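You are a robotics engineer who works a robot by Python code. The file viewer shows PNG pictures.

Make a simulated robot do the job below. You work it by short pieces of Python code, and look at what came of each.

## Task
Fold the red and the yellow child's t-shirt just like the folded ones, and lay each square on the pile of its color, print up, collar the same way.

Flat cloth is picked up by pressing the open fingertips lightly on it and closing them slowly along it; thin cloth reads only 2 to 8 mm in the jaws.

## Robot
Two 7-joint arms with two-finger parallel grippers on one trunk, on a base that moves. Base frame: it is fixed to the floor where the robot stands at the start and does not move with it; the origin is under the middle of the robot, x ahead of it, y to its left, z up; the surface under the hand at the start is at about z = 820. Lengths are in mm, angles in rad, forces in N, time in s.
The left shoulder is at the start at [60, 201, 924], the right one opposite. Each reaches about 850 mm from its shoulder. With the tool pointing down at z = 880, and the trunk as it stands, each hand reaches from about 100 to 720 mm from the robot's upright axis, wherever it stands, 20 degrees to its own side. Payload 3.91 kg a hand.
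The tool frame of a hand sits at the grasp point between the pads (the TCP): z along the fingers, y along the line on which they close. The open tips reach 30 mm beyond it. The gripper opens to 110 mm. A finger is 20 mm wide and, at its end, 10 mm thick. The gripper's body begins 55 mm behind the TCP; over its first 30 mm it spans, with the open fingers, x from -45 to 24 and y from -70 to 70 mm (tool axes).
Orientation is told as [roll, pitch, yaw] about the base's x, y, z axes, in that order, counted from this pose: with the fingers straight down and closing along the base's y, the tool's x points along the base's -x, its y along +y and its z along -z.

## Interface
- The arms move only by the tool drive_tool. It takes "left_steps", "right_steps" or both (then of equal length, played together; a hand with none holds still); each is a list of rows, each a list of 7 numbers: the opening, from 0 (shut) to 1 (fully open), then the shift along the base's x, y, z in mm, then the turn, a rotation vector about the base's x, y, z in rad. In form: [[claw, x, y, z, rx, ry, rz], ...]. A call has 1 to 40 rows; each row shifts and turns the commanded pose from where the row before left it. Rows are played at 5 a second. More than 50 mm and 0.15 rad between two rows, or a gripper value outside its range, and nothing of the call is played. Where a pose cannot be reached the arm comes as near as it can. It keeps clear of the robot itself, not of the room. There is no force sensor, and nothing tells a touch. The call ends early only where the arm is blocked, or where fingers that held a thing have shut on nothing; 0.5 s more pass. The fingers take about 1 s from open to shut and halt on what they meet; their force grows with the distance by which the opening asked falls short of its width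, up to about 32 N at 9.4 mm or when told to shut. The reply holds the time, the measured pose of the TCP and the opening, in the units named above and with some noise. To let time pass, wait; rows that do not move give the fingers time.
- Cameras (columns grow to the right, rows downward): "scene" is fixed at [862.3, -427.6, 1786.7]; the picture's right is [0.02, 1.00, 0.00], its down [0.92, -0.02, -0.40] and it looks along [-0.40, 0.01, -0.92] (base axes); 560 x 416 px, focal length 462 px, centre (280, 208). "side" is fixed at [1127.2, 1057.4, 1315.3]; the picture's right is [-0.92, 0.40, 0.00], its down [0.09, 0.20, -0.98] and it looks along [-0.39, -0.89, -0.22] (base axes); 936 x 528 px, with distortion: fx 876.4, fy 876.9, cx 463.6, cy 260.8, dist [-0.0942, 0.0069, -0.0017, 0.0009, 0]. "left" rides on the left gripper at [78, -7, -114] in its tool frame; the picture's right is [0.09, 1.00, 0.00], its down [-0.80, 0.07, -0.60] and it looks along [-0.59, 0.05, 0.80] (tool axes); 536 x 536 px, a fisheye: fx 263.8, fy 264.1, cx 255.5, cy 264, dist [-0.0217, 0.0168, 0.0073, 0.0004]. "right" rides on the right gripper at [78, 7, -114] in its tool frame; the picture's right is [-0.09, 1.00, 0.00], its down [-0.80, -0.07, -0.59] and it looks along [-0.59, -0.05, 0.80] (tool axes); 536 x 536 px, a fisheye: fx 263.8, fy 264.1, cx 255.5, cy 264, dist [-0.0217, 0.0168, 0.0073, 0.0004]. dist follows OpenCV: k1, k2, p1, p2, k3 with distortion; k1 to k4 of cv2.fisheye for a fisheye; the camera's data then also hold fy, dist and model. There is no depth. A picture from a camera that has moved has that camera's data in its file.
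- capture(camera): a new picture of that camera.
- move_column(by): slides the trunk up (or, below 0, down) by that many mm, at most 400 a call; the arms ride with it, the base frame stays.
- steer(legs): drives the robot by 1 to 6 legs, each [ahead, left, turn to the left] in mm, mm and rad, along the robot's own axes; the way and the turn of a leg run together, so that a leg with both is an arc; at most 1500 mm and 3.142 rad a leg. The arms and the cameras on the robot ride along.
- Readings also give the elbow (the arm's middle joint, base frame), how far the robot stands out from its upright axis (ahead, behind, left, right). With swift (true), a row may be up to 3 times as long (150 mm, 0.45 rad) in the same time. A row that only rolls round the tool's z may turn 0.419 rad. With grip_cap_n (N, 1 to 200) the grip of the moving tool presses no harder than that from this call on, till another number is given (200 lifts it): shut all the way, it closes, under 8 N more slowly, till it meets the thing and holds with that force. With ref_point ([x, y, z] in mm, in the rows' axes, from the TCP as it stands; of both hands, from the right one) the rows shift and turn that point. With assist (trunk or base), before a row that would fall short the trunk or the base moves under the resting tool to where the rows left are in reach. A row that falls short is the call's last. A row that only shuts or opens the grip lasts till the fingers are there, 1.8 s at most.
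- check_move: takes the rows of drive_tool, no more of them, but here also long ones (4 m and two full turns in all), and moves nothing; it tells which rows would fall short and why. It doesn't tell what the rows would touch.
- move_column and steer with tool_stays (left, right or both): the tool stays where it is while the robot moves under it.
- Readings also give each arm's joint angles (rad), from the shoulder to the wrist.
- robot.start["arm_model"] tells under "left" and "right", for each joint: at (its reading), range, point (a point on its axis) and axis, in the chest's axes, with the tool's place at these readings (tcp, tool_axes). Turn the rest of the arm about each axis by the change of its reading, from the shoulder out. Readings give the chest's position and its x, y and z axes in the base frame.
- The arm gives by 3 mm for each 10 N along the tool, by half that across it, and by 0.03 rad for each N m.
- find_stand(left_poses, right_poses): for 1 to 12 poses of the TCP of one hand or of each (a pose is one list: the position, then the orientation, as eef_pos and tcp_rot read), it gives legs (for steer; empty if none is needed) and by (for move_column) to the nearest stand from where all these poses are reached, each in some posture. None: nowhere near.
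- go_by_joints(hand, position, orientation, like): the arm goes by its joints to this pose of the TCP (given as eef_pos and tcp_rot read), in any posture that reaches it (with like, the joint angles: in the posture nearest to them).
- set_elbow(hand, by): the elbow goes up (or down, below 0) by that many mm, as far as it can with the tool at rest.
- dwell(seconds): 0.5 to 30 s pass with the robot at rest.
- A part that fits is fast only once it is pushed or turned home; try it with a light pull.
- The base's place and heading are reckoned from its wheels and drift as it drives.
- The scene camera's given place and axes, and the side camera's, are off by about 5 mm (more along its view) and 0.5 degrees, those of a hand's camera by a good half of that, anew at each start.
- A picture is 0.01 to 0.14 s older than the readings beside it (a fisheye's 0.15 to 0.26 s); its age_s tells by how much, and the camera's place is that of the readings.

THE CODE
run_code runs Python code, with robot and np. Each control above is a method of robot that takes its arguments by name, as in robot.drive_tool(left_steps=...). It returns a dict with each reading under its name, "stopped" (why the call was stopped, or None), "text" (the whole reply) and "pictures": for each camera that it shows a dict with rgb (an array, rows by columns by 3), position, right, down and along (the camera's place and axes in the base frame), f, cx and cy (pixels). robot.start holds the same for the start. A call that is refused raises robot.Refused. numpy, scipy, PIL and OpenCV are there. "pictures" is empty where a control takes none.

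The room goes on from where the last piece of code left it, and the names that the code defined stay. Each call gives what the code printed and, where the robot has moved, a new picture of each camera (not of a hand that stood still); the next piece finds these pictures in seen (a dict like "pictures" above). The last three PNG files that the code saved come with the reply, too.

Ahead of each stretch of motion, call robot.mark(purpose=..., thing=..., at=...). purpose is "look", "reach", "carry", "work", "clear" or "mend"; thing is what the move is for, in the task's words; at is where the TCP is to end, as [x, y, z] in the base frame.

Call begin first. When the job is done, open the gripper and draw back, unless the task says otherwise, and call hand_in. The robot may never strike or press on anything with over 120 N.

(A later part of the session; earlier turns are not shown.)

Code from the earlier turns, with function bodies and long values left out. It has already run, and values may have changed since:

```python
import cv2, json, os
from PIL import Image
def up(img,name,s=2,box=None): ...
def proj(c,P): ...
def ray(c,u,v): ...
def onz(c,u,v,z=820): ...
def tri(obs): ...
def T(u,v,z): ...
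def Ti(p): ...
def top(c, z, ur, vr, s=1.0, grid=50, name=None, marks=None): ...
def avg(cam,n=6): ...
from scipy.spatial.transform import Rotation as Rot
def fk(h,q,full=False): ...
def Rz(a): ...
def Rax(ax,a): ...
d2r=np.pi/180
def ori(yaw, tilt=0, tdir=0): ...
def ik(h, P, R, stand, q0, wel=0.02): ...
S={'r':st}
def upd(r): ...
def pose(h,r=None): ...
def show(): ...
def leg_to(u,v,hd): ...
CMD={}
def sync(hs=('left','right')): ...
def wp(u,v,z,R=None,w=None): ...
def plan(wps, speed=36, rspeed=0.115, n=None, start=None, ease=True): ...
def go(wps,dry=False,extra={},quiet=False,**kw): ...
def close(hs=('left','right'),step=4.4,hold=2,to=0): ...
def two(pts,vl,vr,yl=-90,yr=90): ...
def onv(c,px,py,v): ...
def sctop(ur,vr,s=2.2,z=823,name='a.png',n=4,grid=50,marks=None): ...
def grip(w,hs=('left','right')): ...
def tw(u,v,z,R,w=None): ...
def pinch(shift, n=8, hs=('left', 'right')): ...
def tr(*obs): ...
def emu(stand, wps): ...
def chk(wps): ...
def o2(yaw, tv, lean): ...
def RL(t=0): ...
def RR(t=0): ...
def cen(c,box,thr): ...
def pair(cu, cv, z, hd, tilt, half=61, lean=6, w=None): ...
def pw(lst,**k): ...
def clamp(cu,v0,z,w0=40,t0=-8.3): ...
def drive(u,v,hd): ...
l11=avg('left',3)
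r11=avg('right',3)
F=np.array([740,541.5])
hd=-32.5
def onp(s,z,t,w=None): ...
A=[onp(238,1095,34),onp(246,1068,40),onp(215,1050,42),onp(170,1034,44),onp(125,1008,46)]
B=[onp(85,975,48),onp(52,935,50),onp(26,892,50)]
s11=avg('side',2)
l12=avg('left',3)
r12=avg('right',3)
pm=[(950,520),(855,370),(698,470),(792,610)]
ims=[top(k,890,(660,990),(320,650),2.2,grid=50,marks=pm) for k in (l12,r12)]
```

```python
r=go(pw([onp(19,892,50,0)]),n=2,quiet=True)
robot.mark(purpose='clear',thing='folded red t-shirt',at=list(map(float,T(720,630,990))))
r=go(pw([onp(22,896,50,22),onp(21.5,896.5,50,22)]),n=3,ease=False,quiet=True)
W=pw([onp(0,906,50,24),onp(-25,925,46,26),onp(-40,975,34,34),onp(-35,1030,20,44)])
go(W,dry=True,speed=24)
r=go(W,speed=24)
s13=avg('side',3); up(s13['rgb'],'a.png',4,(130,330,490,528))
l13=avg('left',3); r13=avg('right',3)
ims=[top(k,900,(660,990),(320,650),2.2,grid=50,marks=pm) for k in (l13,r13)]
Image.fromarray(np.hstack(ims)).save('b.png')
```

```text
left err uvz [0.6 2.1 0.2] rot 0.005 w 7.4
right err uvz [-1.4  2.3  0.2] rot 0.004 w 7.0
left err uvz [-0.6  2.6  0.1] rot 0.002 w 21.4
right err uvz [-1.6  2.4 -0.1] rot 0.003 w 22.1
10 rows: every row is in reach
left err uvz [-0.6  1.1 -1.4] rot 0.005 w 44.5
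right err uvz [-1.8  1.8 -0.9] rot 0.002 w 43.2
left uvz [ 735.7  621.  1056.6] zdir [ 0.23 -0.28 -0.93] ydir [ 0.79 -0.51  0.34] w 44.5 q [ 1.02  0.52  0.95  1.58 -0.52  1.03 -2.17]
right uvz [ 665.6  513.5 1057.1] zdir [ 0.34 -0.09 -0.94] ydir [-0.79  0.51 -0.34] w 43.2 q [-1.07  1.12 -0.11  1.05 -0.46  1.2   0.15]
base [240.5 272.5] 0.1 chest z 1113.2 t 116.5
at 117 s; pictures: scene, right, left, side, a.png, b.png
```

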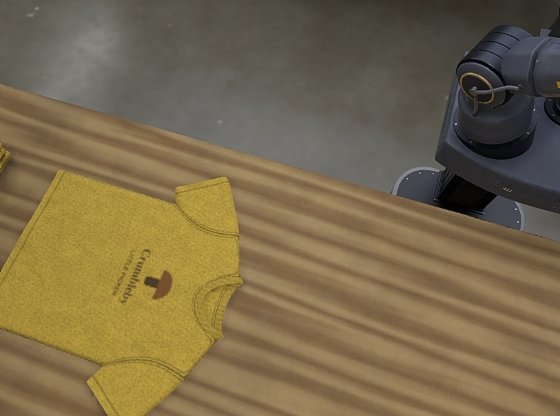

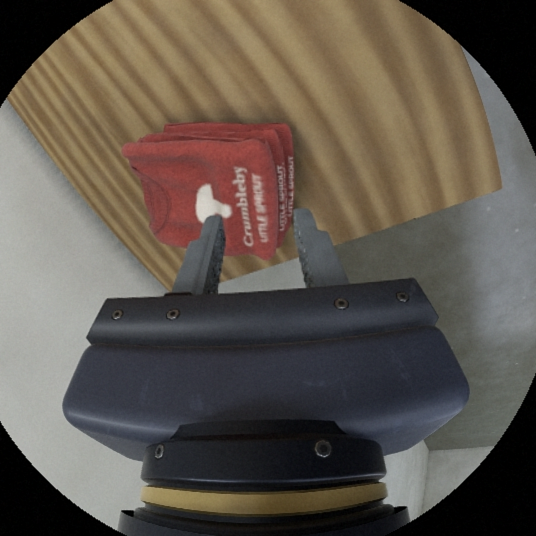

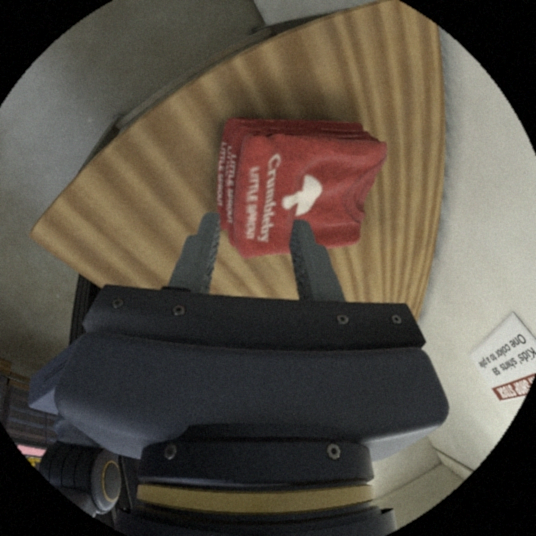

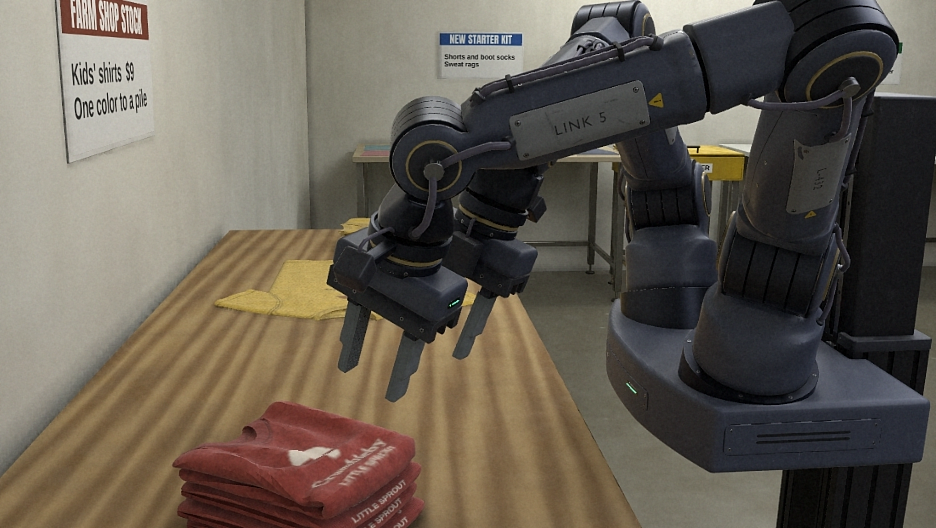

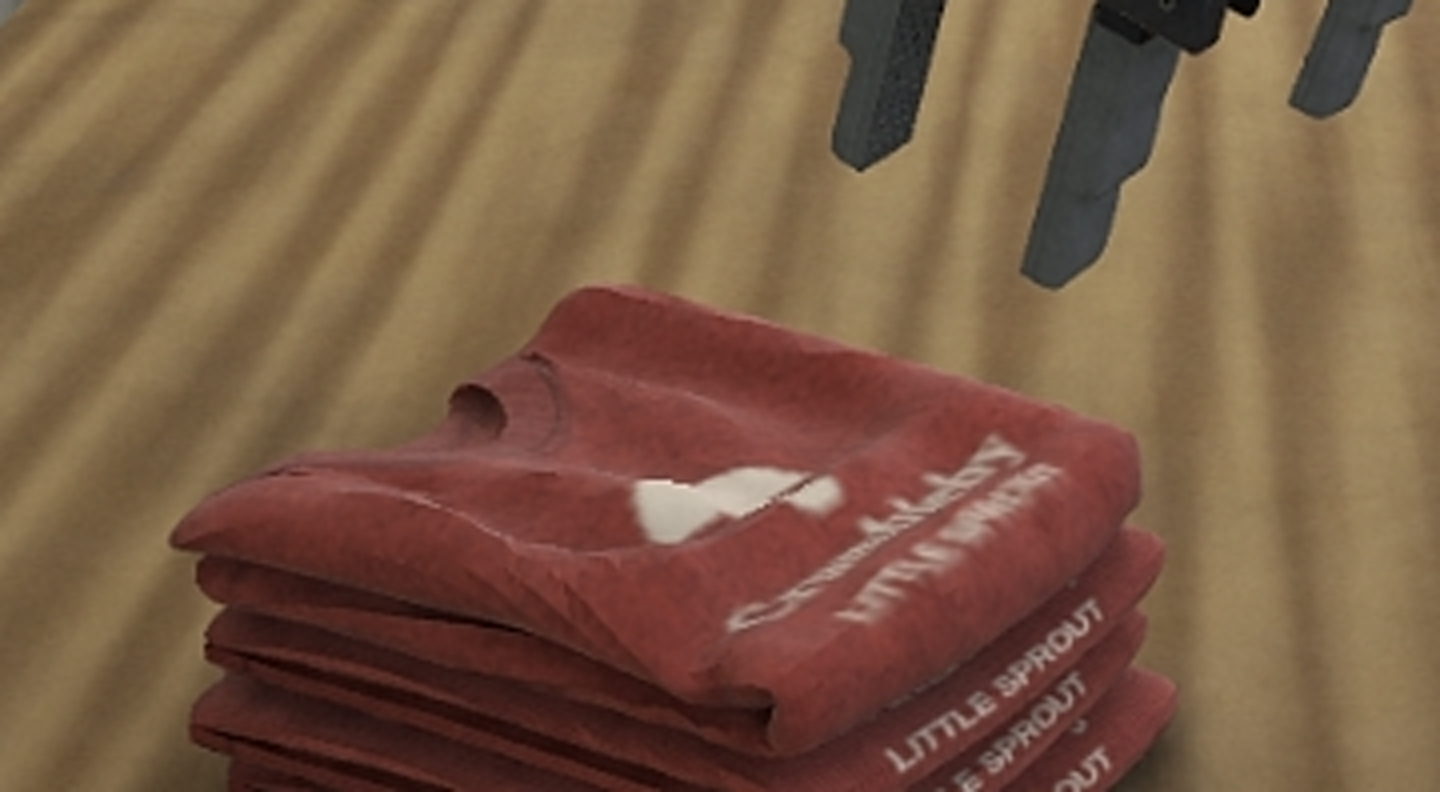

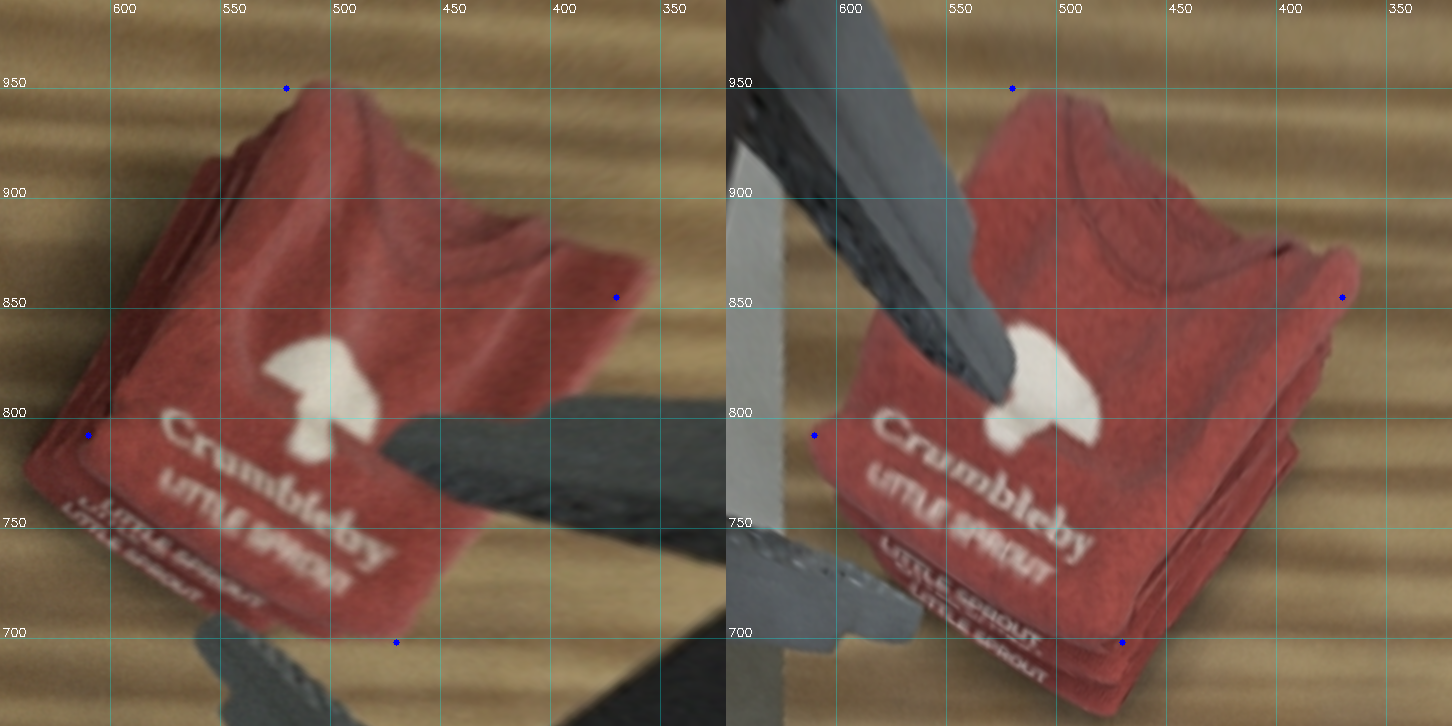

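```python
def stereo(c1,c2,ur,vr,zs,s=1.5,win=15):
    sc_=[]
    for z in zs:
        a=cv2.cvtColor(top(c1,z,ur,vr,s,grid=0),cv2.COLOR_RGB2GRAY).astype(np.float32); b=cv2.cvtColor(top(c2,z,ur,vr,s,grid=0),cv2.COLOR_RGB2GRAY).astype(np.float32)
        f=lambda x: cv2.blur(x,(win,win)); ma,mb=f(a),f(b)
        sc_.append((f(a*b)-ma*mb)/np.sqrt(np.maximum(f(a*a)-ma*ma,1)*np.maximum(f(b*b)-mb*mb,1)))
    sc_=np.array(sc_); return np.array(zs)[sc_.argmax(0)],sc_.max(0)
up(l13['rgb'],'a.png',6,(205,105,400,270)); up(r13['rgb'],'b.png',6,(110,110,305,275))
print('C of text',tr((l13,276,158),(s13,130+738/4,330+622/4)))
print('y of text',tr((l13,264,241),(s13,130+1015/4,330+448/4)),tr((r13,241,168),(s13,130+1015/4,330+448/4)),tr((l13,264,241),(r13,241,168)))
print('mushroom cap right',tr((r13,198,187),(s13,130+745/4,330+468/4)))
print('shoulder L',tr((l13,386,144),(s13,130+175/4,330+538/4)),'shoulder R',tr((r13,124,147),(s13,130+590/4,330+290/4)),tr((r13,124,147),(l13,358,241)))
```

```text
C of text (array([802.5, 579.1, 913.7]), 5.5)
y of text (array([738.9, 494.7, 920.7]), 1.9) (array([736.3, 486.7, 913.5]), 5.6) (array([734.6, 486.8, 910.5]), 2.7)
mushroom cap right (array([810.1, 477.1, 904.2]), 6.2)
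shoulder L (array([959.1, 503.7, 900.6]), 5.4) shoulder R (array([865. , 364.9, 910.2]), 7.9) (array([864.5, 364.8, 903.9]), 2.9)
at 117 s; pictures: a.png, b.png
```

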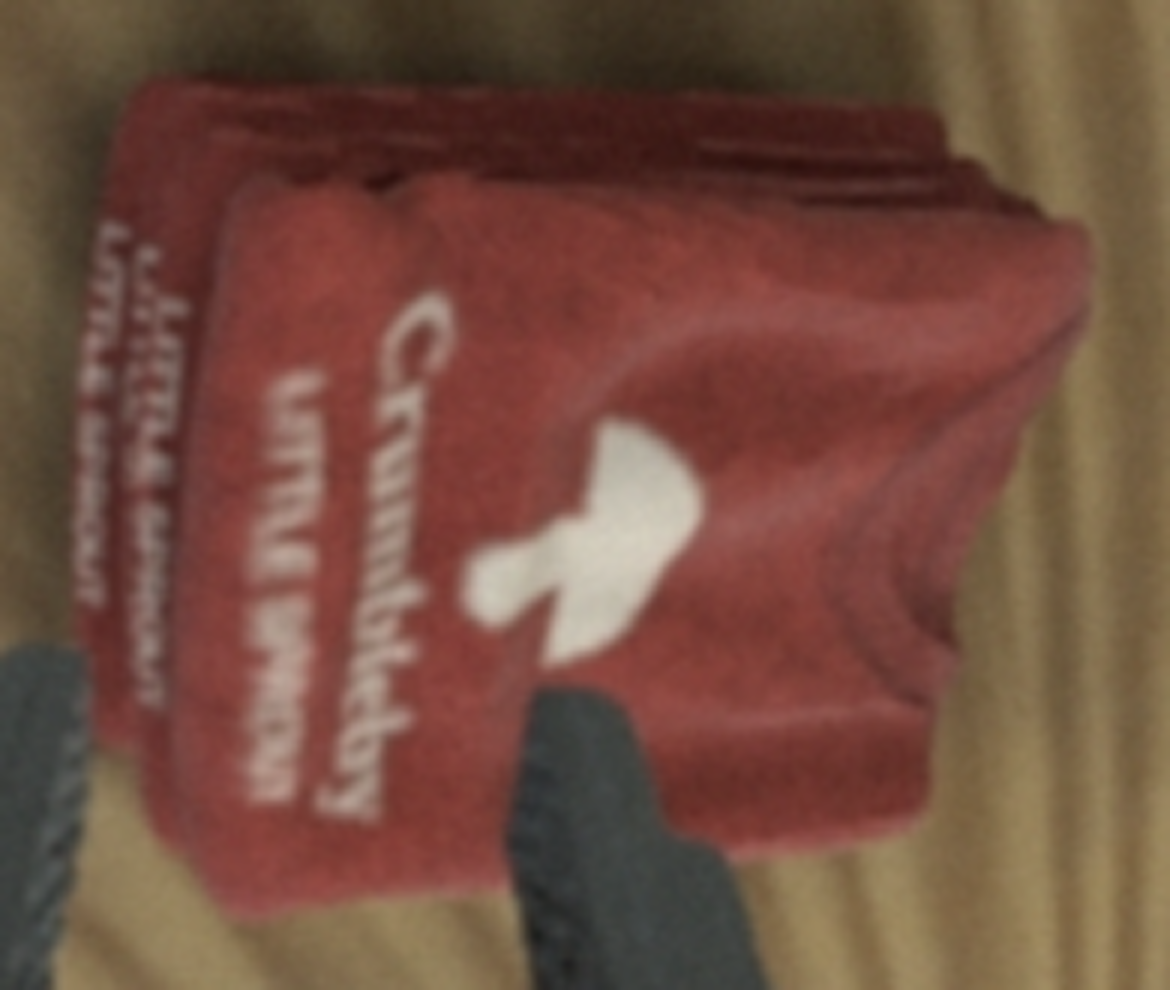

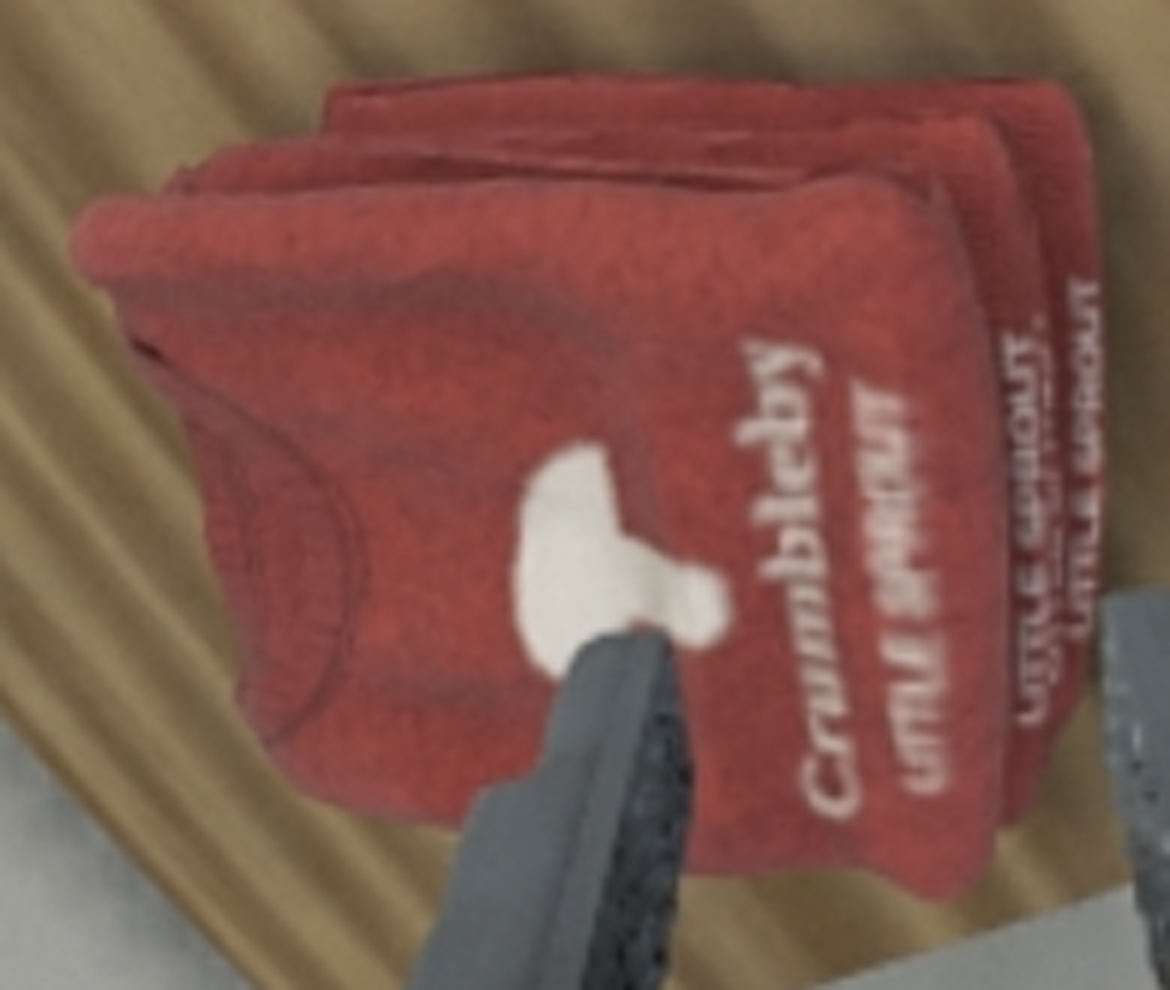

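```python
robot.mark(purpose='reach',thing='yellow t-shirt',at=list(map(float,T(908,-315,852))))
r=drive(240,-535,0)
l14=avg('left',3); r14=avg('right',3)
a=top(l14,823,(500,1120),(-850,-230),1.3); b=top(r14,823,(500,1120),(-850,-230),1.3)
Image.fromarray(np.hstack([a,b])).save('a.png')
```

```text
left uvz [ 732.4 -187.1 1057.1] zdir [ 0.23 -0.27 -0.93] ydir [ 0.8  -0.49  0.34] w 44.5 q [ 1.02  0.52  0.95  1.58 -0.52  1.03 -2.17]
right uvz [ 664.2 -295.9 1057.4] zdir [ 0.34 -0.09 -0.94] ydir [-0.8   0.49 -0.34] w 43.2 q [-1.07  1.12 -0.11  1.05 -0.46  1.2   0.15]
base [ 241.1 -543.9] 0.9 chest z 1113.2 t 121.2
at 121 s; pictures: scene, right, left, side, a.png
```

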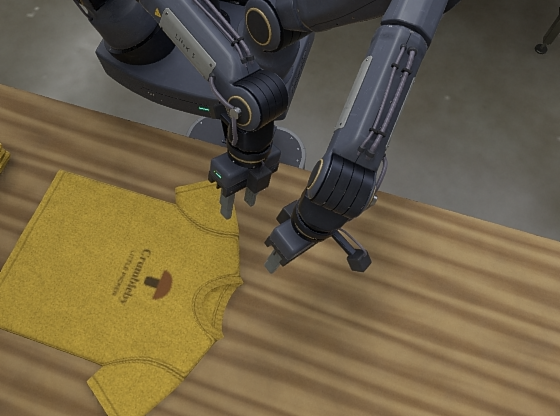

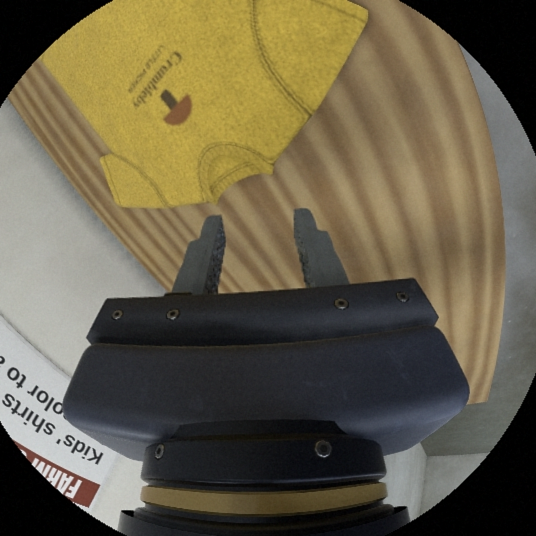

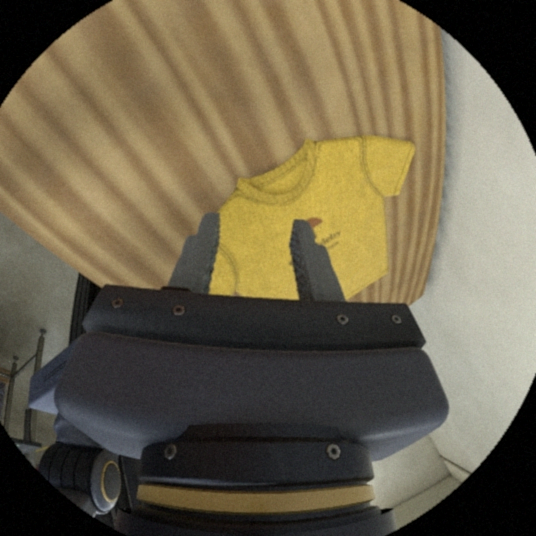

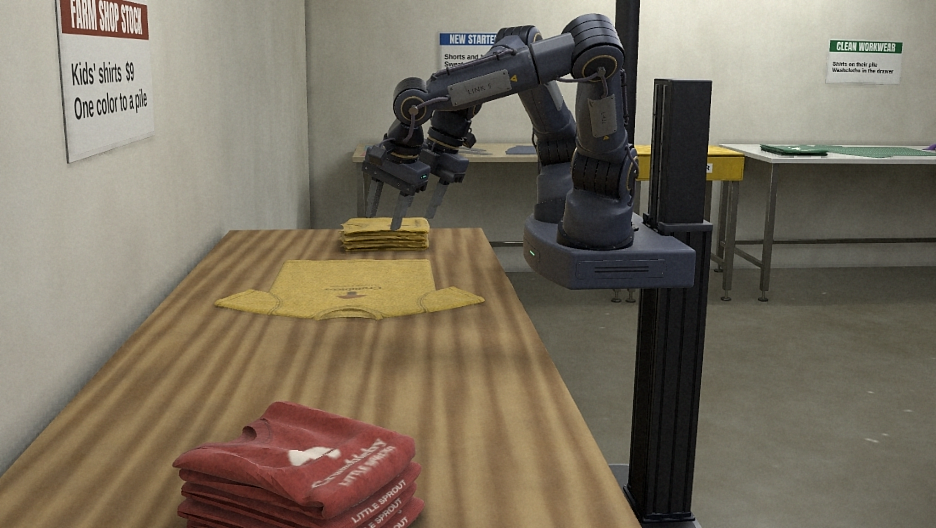

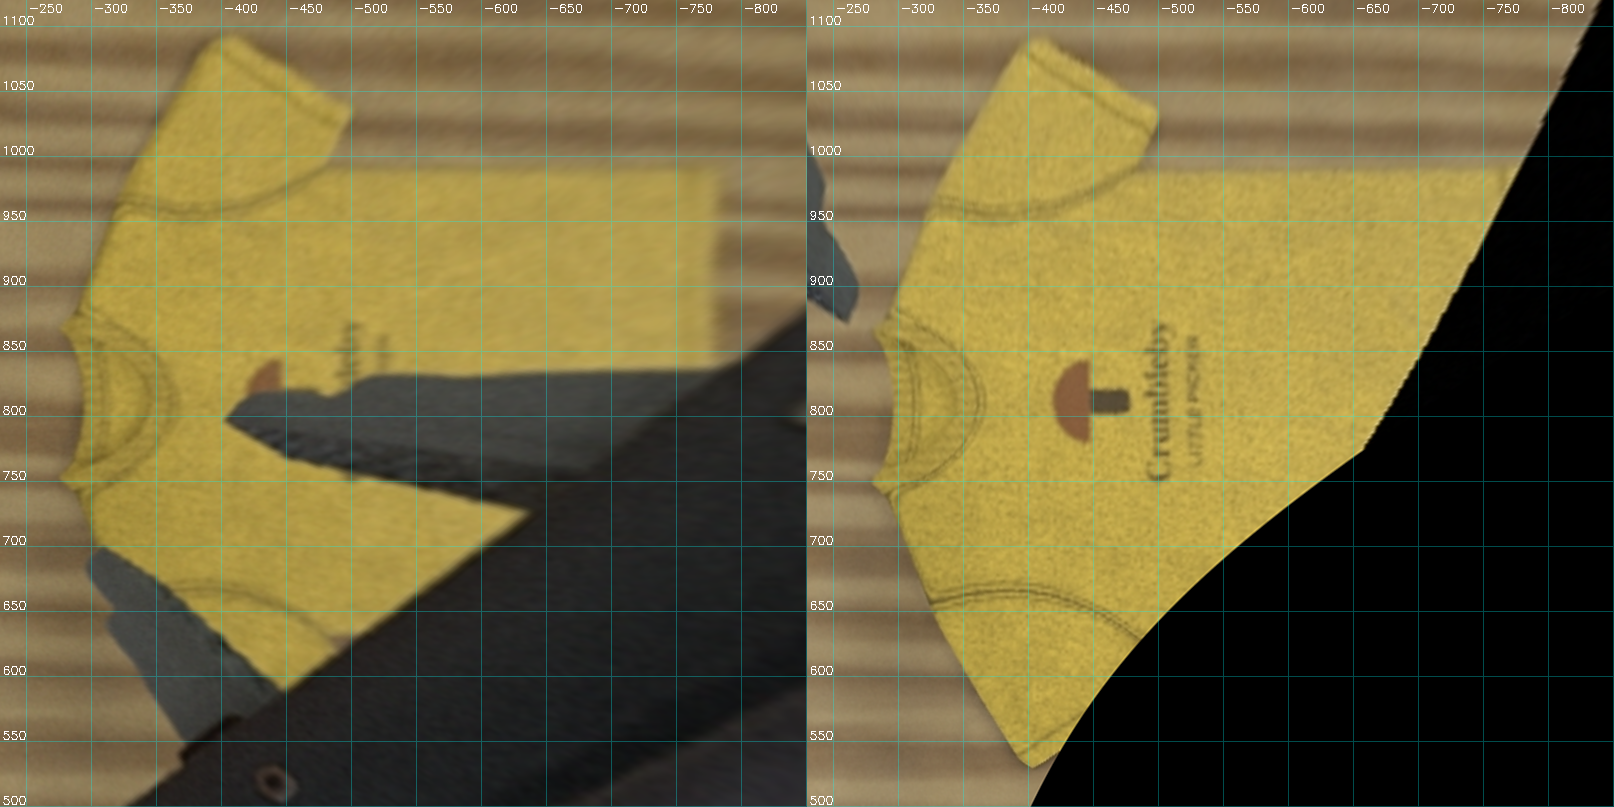

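```python
W={'left':[wp(850,-270,990,ori(-105,8,0),44),wp(909,-320,885,ori(-90),44)],'right':[wp(800,-640,1010,ori(80,8,0),44),wp(909,-768,885,ori(90),44)]}
go(W,dry=True)
r=go(W)
l15=avg('left',3); r15=avg('right',3)
a=top(l15,823,(720,1100),(-440,-240),3,grid=20); b=top(r15,823,(620,1000),(-900,-700),3,grid=20)
Image.fromarray(np.hstack([a,b])).save('a.png')
```

```text
19 rows: every row is in reach
left err uvz [-0.8  2.1 -1.5] rot 0.003 w 44.5
right err uvz [-2.2  2.4 -0.6] rot 0.004 w 43.2
left uvz [ 908.2 -317.9  883.5] zdir [ 0. -0. -1.] ydir [ 1. -0.  0.] w 44.5 q [ 0.19  1.28  0.46  0.74 -0.84  1.26 -1.33]
right uvz [ 906.8 -765.6  884.4] zdir [-0. -0. -1.] ydir [-1. -0.  0.] w 43.2 q [ 0.08  1.21  0.05  0.8  -0.44  1.16 -1.44]
base [ 241.1 -543.9] 0.9 chest z 1113.2 t 126.1
at 126 s; pictures: scene, right, left, side, a.png
```

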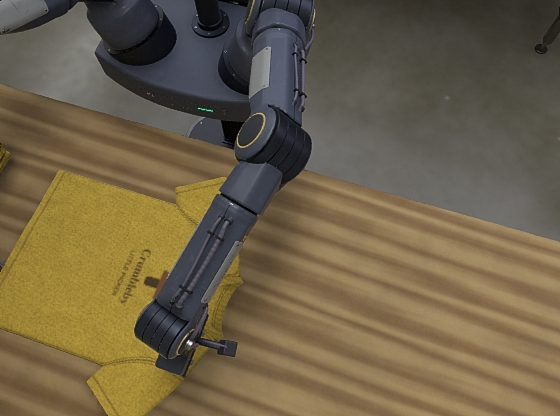

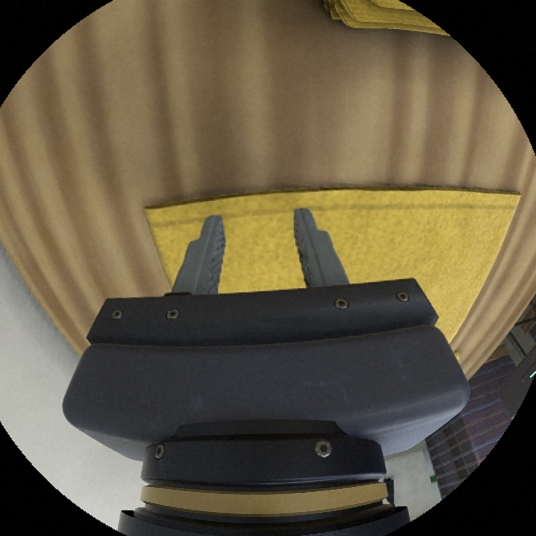

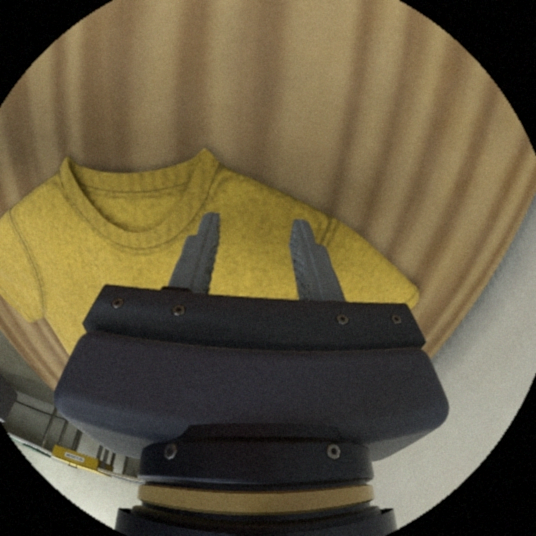

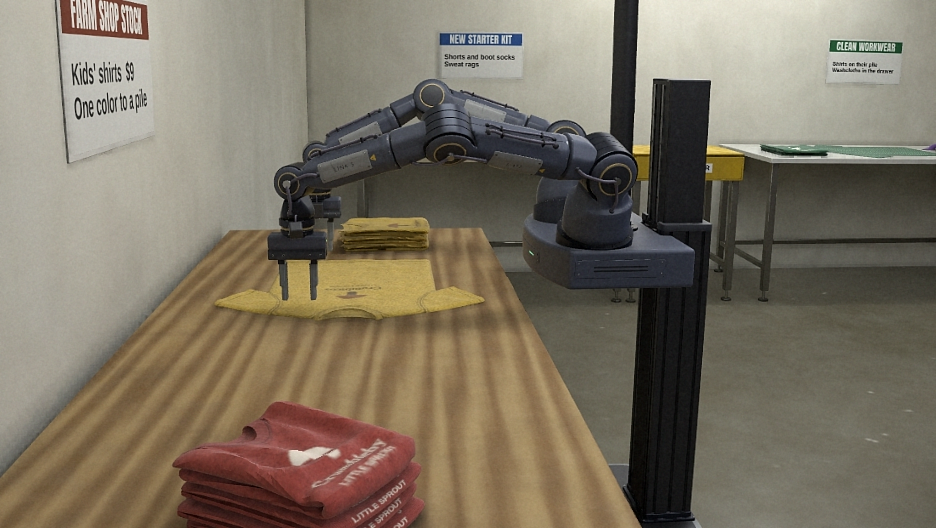

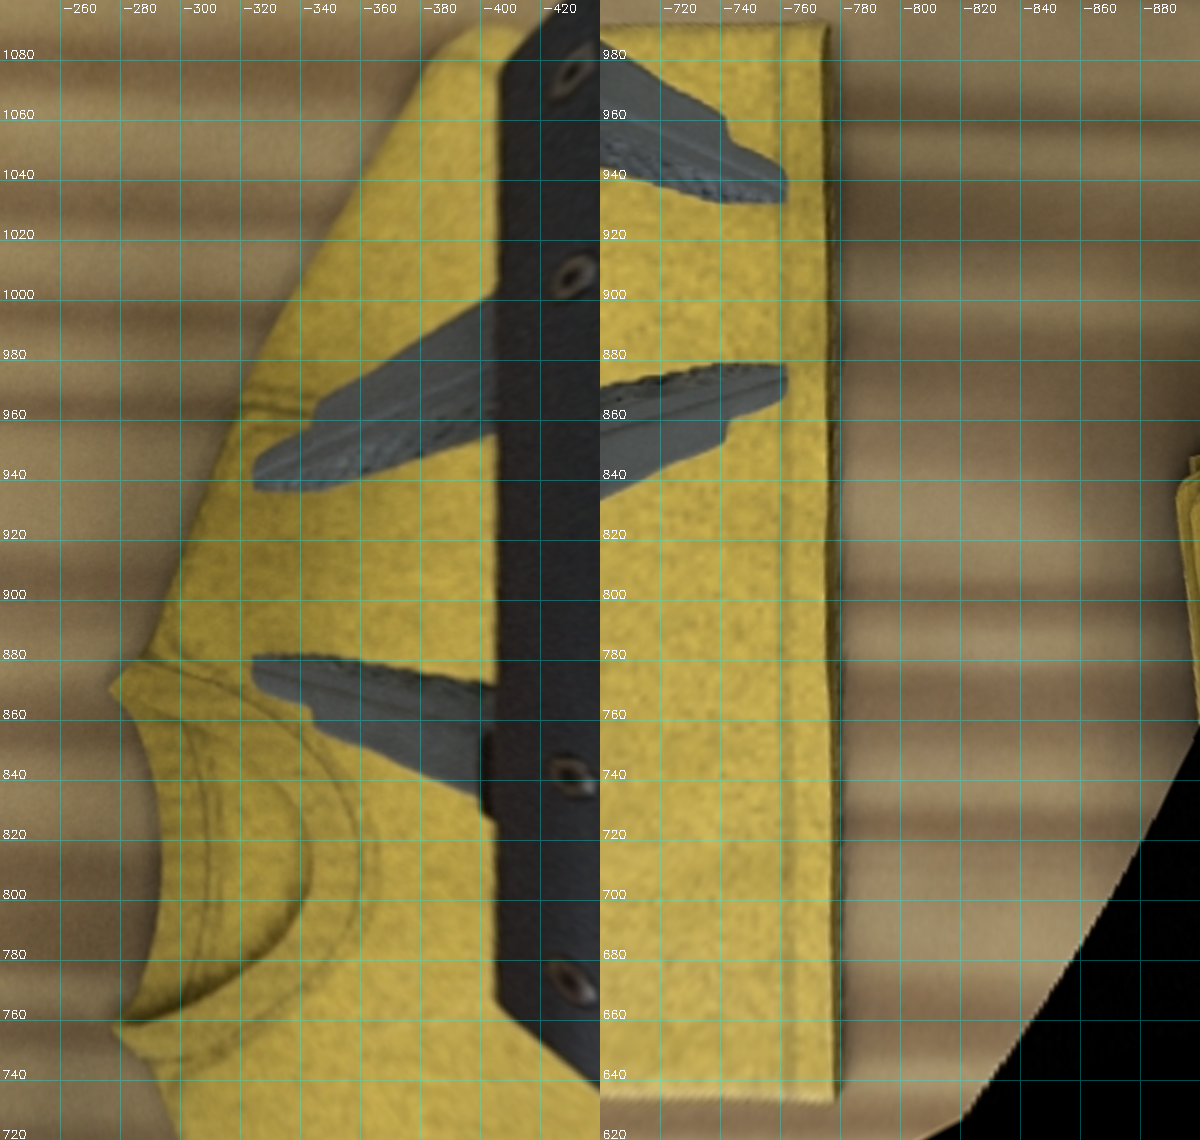

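```python
r=go({'left':[wp(911,-320,850)],'right':[wp(912.5,-768,849.5)]},n=5,quiet=True)
robot.mark(purpose='work',thing='yellow t-shirt',at=list(map(float,T(945,-320,1230))))
r=pinch({'left':T(-10,0,0),'right':T(-10,0,0)},n=11)
l3=avg('left',2); r3=avg('right',2)
up(np.hstack([l3['rgb'][130:330,130:390],r3['rgb'][130:330,130:390]]),'a.png',3.2)
```

```text
left err uvz [-0.7  2.3  2.3] rot 0.003 w 44.5
right err uvz [-1.8  1.8  2.4] rot 0.002 w 43.2
left uvz [ 901.  -318.8  852.4] zdir [ 0.  0. -1.] ydir [ 1. -0.  0.] w 3.2 q [ 0.22  1.32  0.47  0.78 -0.88  1.21 -1.3 ]
right uvz [ 901.8 -766.3  852. ] zdir [ 0.01 -0.   -1.  ] ydir [-1.    0.   -0.01] w 3.5 q [ 0.1   1.24  0.04  0.83 -0.45  1.07 -1.42]
base [ 241.1 -543.9] 0.9 chest z 1113.3 t 144.4
at 145 s; pictures: scene, right, left, side, a.png
```

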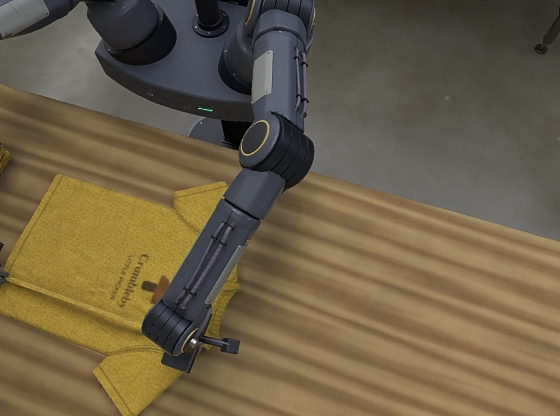

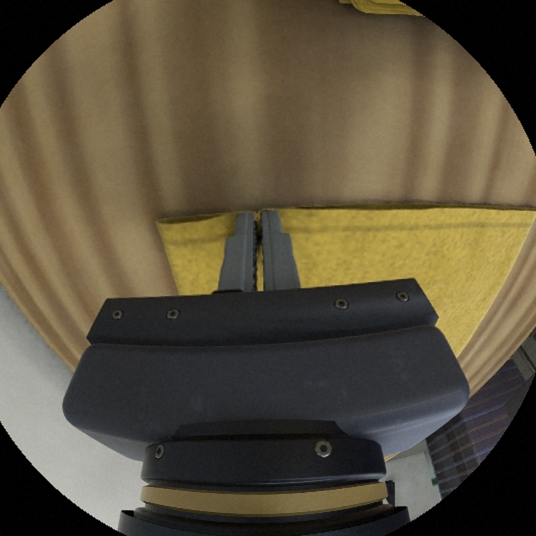

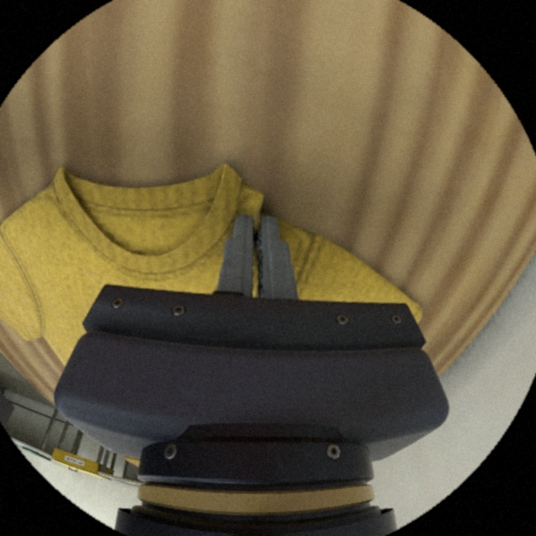

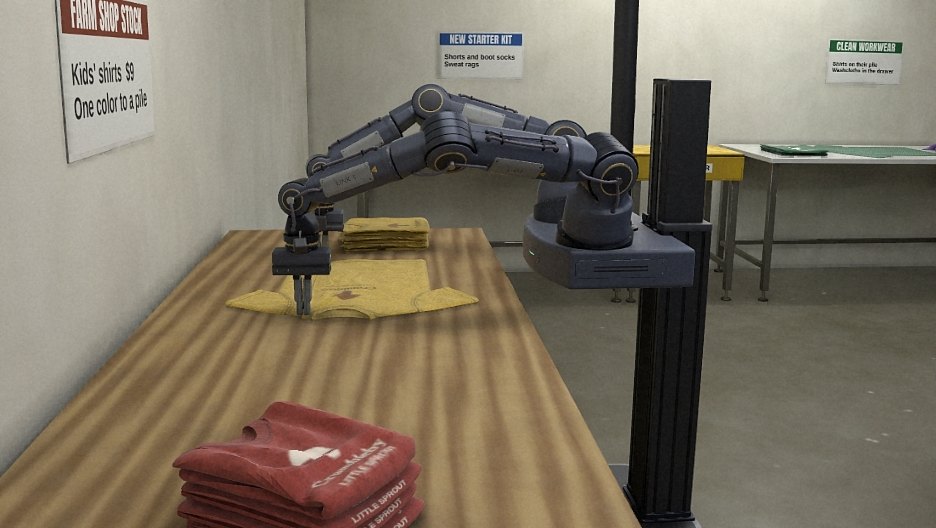

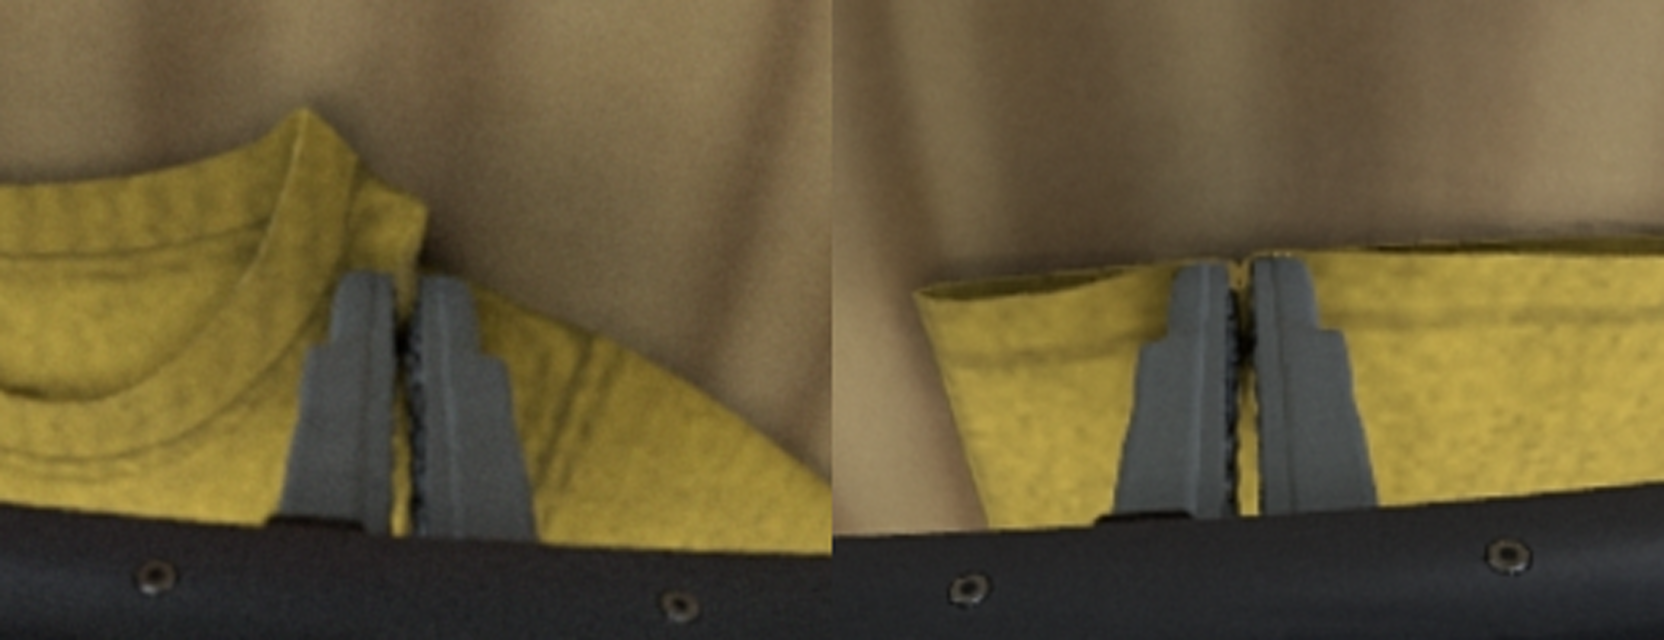

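```python
def two(pts,vl,vr,yl=-90,yr=90):
    return {'left':[wp(u,vl,z,ori(yl,t,0),w) for u,z,t,w in pts],'right':[wp(u+1,vr,z,ori(yr,t,0),w) for u,z,t,w in pts]}
UP=[(900,950,4,0),(915,1090,18,0),(960,1236,35,0)]
DN=[(925,1200,33,0),(800,1092,30,0),(680,972,28,0),(598,887,28,0),(561,858,28,0)]
go(two(UP+DN,-318,-770),dry=True,speed=32)
r=go(two(UP,-318,-770),speed=28)
s4=avg('side',2); r4=avg('right',2); l4=avg('left',2)
up(s4['rgb'],'a.png',3.5,(210,90,370,330))
up(np.hstack([l4['rgb'][110:330,130:390],r4['rgb'][110:330,130:390]]),'b.png',3.2)
```

```text
32 rows: every row is in reach
left err uvz [-0.6  1.6 -1. ] rot 0.003 w 3.2
right err uvz [-2.3  2.2 -0.7] rot 0.005 w 3.5
left uvz [ 959.4 -316.4 1235. ] zdir [ 0.57  0.   -0.82] ydir [ 0.82 -0.    0.57] w 3.2 q [ 0.04  0.81  0.56  0.68 -0.88  1.22 -1.34]
right uvz [ 958.7 -767.8 1235.3] zdir [ 0.57  0.   -0.82] ydir [-0.82 -0.   -0.57] w 3.5 q [-0.09  0.73  0.09  0.74 -0.49  1.11 -1.43]
base [ 241.1 -543.9] 0.9 chest z 1112.9 t 148.9
at 149 s; pictures: scene, right, left, side, a.png, b.png
```

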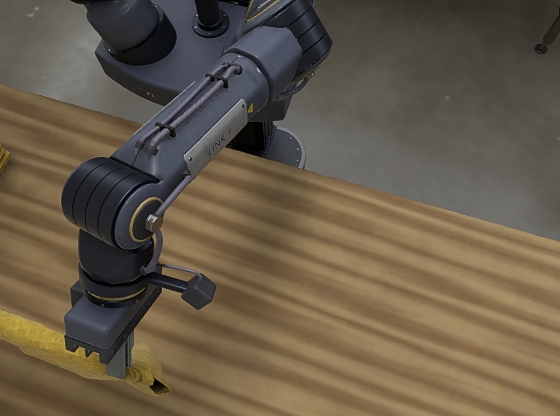

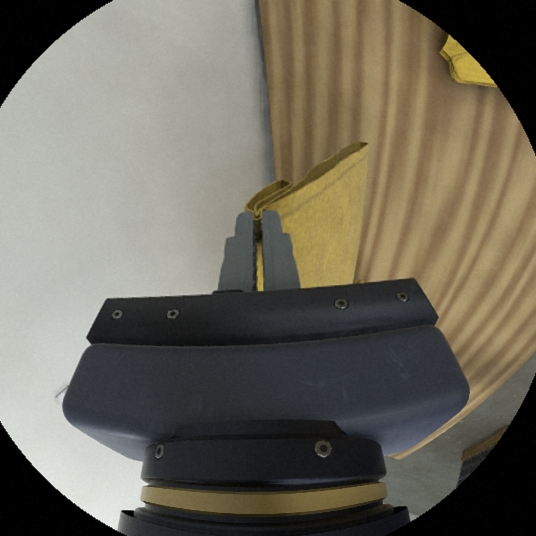

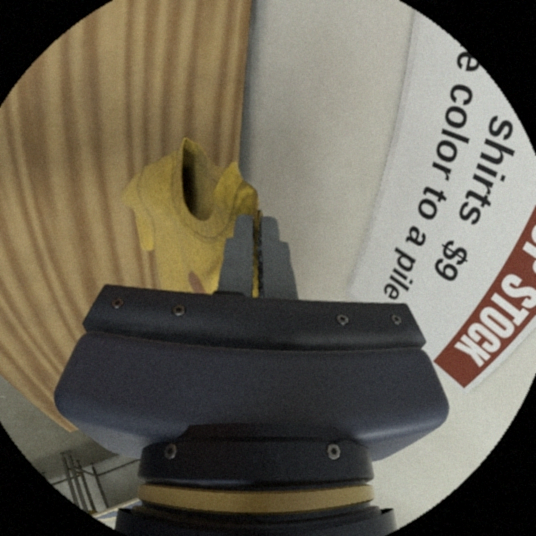

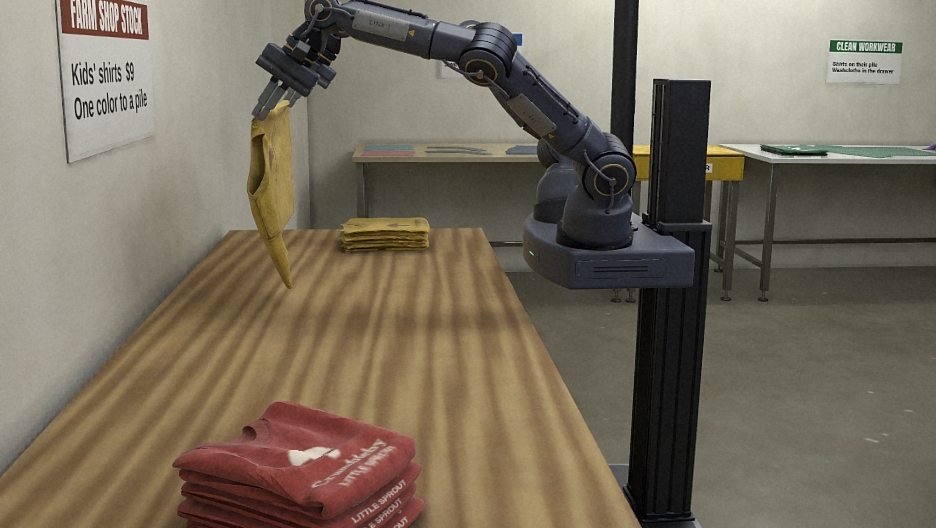

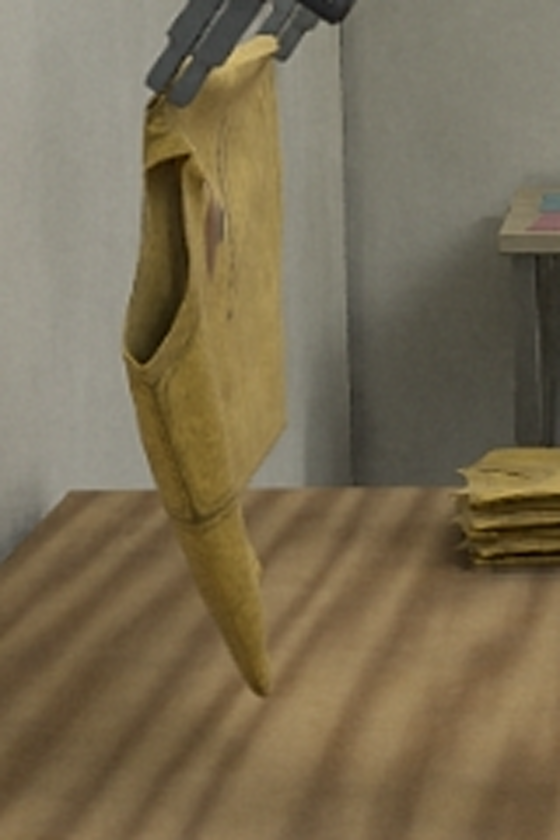

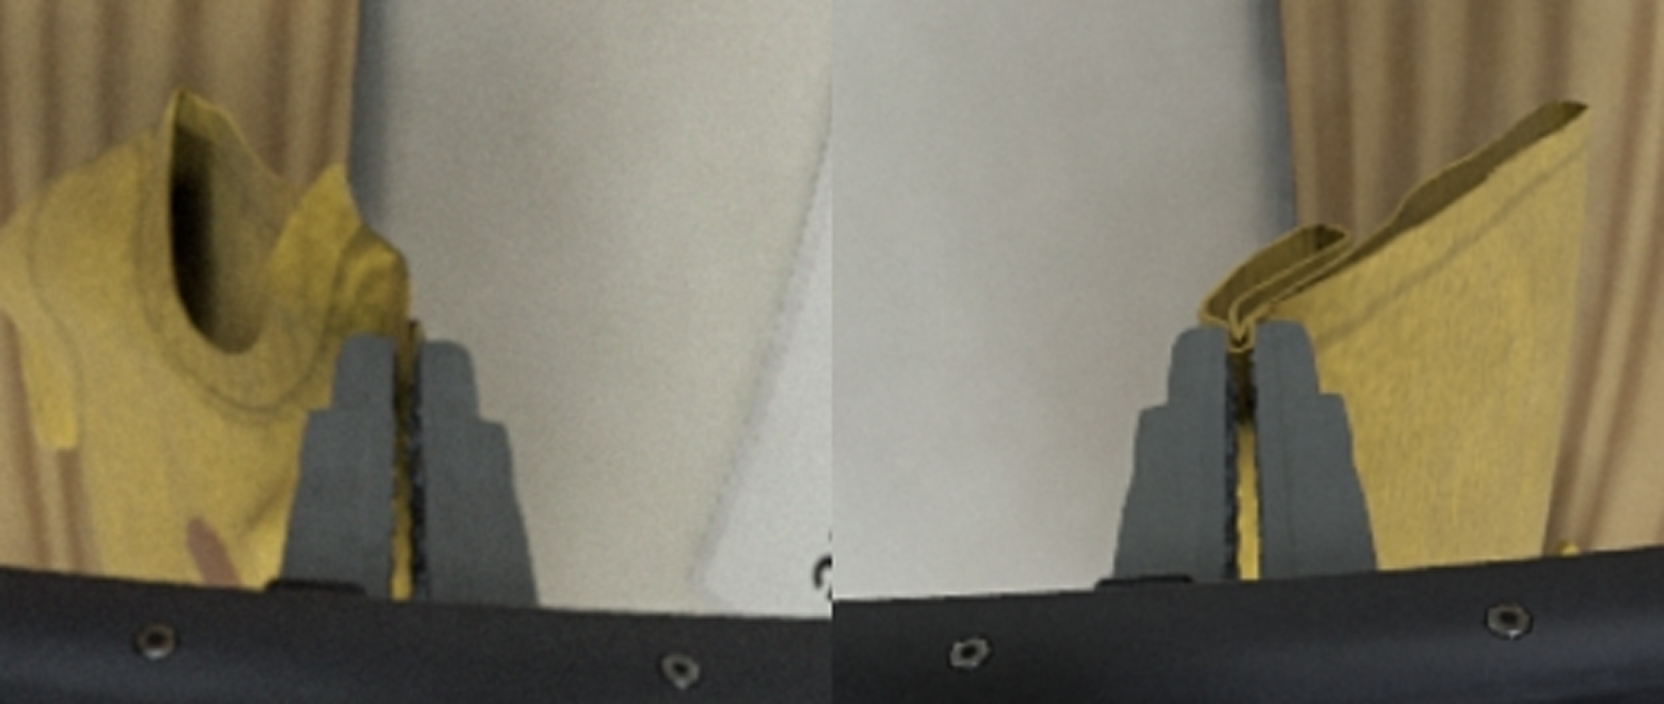

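```python
s4=avg('side',2)
up(s4['rgb'],'a.png',5,(220,190,340,310))
print('finger',onv(s4,258,117,-317),Ti(pose('left')[0]+30*pose('left')[1][:,2]))
print('sleeve tip',onv(s4,290,289,-400),onv(s4,286,289,-400),'seam',onv(s4,264,240,-325),'collar',onv(s4,248,194,-280))
print(tr((l4,122,193),(s4,287,288)))
```

```text
finger [ 976.94 -317.   1216.83] [ 976.66 -316.37 1210.43]
sleeve tip [ 940.98 -400.    860.75] [ 949.18 -400.    860.91] seam [ 977.86 -325.    979.39] collar [ 996.72 -280.   1076.51]
(array([ 943. , -402.1,  862.3]), 4.2)
at 150 s; pictures: a.png
```

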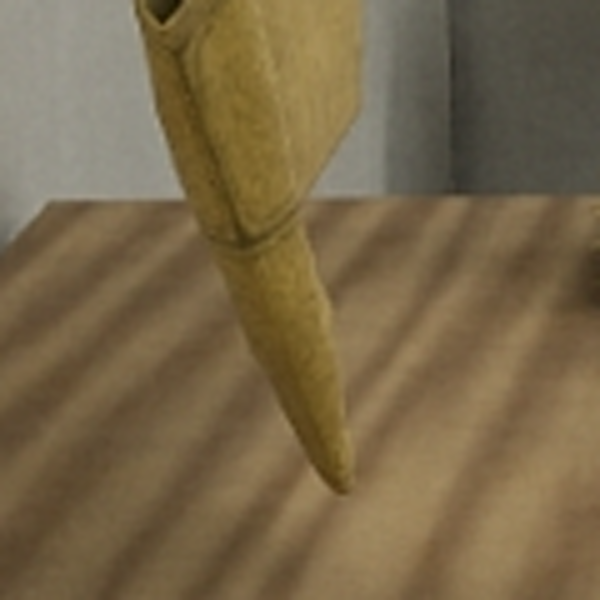

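```python
def raw(P,dry=False):
    rows={}; end={}
    for h,l in P.items():
        p,R,w=CMD[h]; rr=[]
        for p2,R2,w2 in l:
            w=w if w2 is None else w2
            rr.append([float(w/110),*map(float,p2-p),*map(float,Rot.from_matrix(R2@R.T).as_rotvec())]); p,R=p2,R2
        rows[h+'_steps']=rr; end[h]=[p,R,w]
    if dry: print([round(float(np.linalg.norm(a[1:4]))) for a in rr],robot.check_move(**rows)['text']); return
    r=upd(robot.drive_tool(**rows)); CMD.update(end); show(); return r
path=[(948,1179,35),(902,1166,35),(860,1146,34),(828,1120,33),(800,1092,32),(774,1066,31),(750,1042,30),(726,1018,29),(703,995,28),(681,972,27),(660,949,26),(640,927,25),(621,906,24),(603,886,23),(587,868,22),(574,852,22),(564,840,22),(558,833,22),(556,830.5,22)]
P={'left':[tw(u,-318,z,ori(-90,t,0),0) for u,z,t in path],'right':[tw(u+1,-770,z,ori(90,t,0),0) for u,z,t in path]}
raw(P,dry=True)
robot.mark(purpose='work',thing='yellow t-shirt',at=list(map(float,P['left'][-1][0])))
r=raw(P)
SOFF=T(5,-2,0)
c=sctop((490,980),(-830,-220))
```

```text
[44, 48, 46, 41, 39, 36, 33, 33, 32, 31, 31, 29, 28, 26, 24, 21, 16, 9, 3] every row is in reach
left uvz [ 543.7 -316.7  858.1] zdir [ 0.37  0.   -0.93] ydir [ 0.93 -0.    0.37] w 3.2 q [ 0.61  0.76  0.38  2.58 -2.55  0.78  0.54]
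right uvz [ 543.1 -767.8  858.4] zdir [ 0.38 -0.   -0.93] ydir [-0.93  0.   -0.38] w 3.5 q [ 0.44  0.72  0.16  2.61 -2.71  0.73  0.77]
base [ 241.1 -543.9] 0.9 chest z 1113.4 t 155.2
at 155 s; pictures: scene, right, left, side, a.png
```

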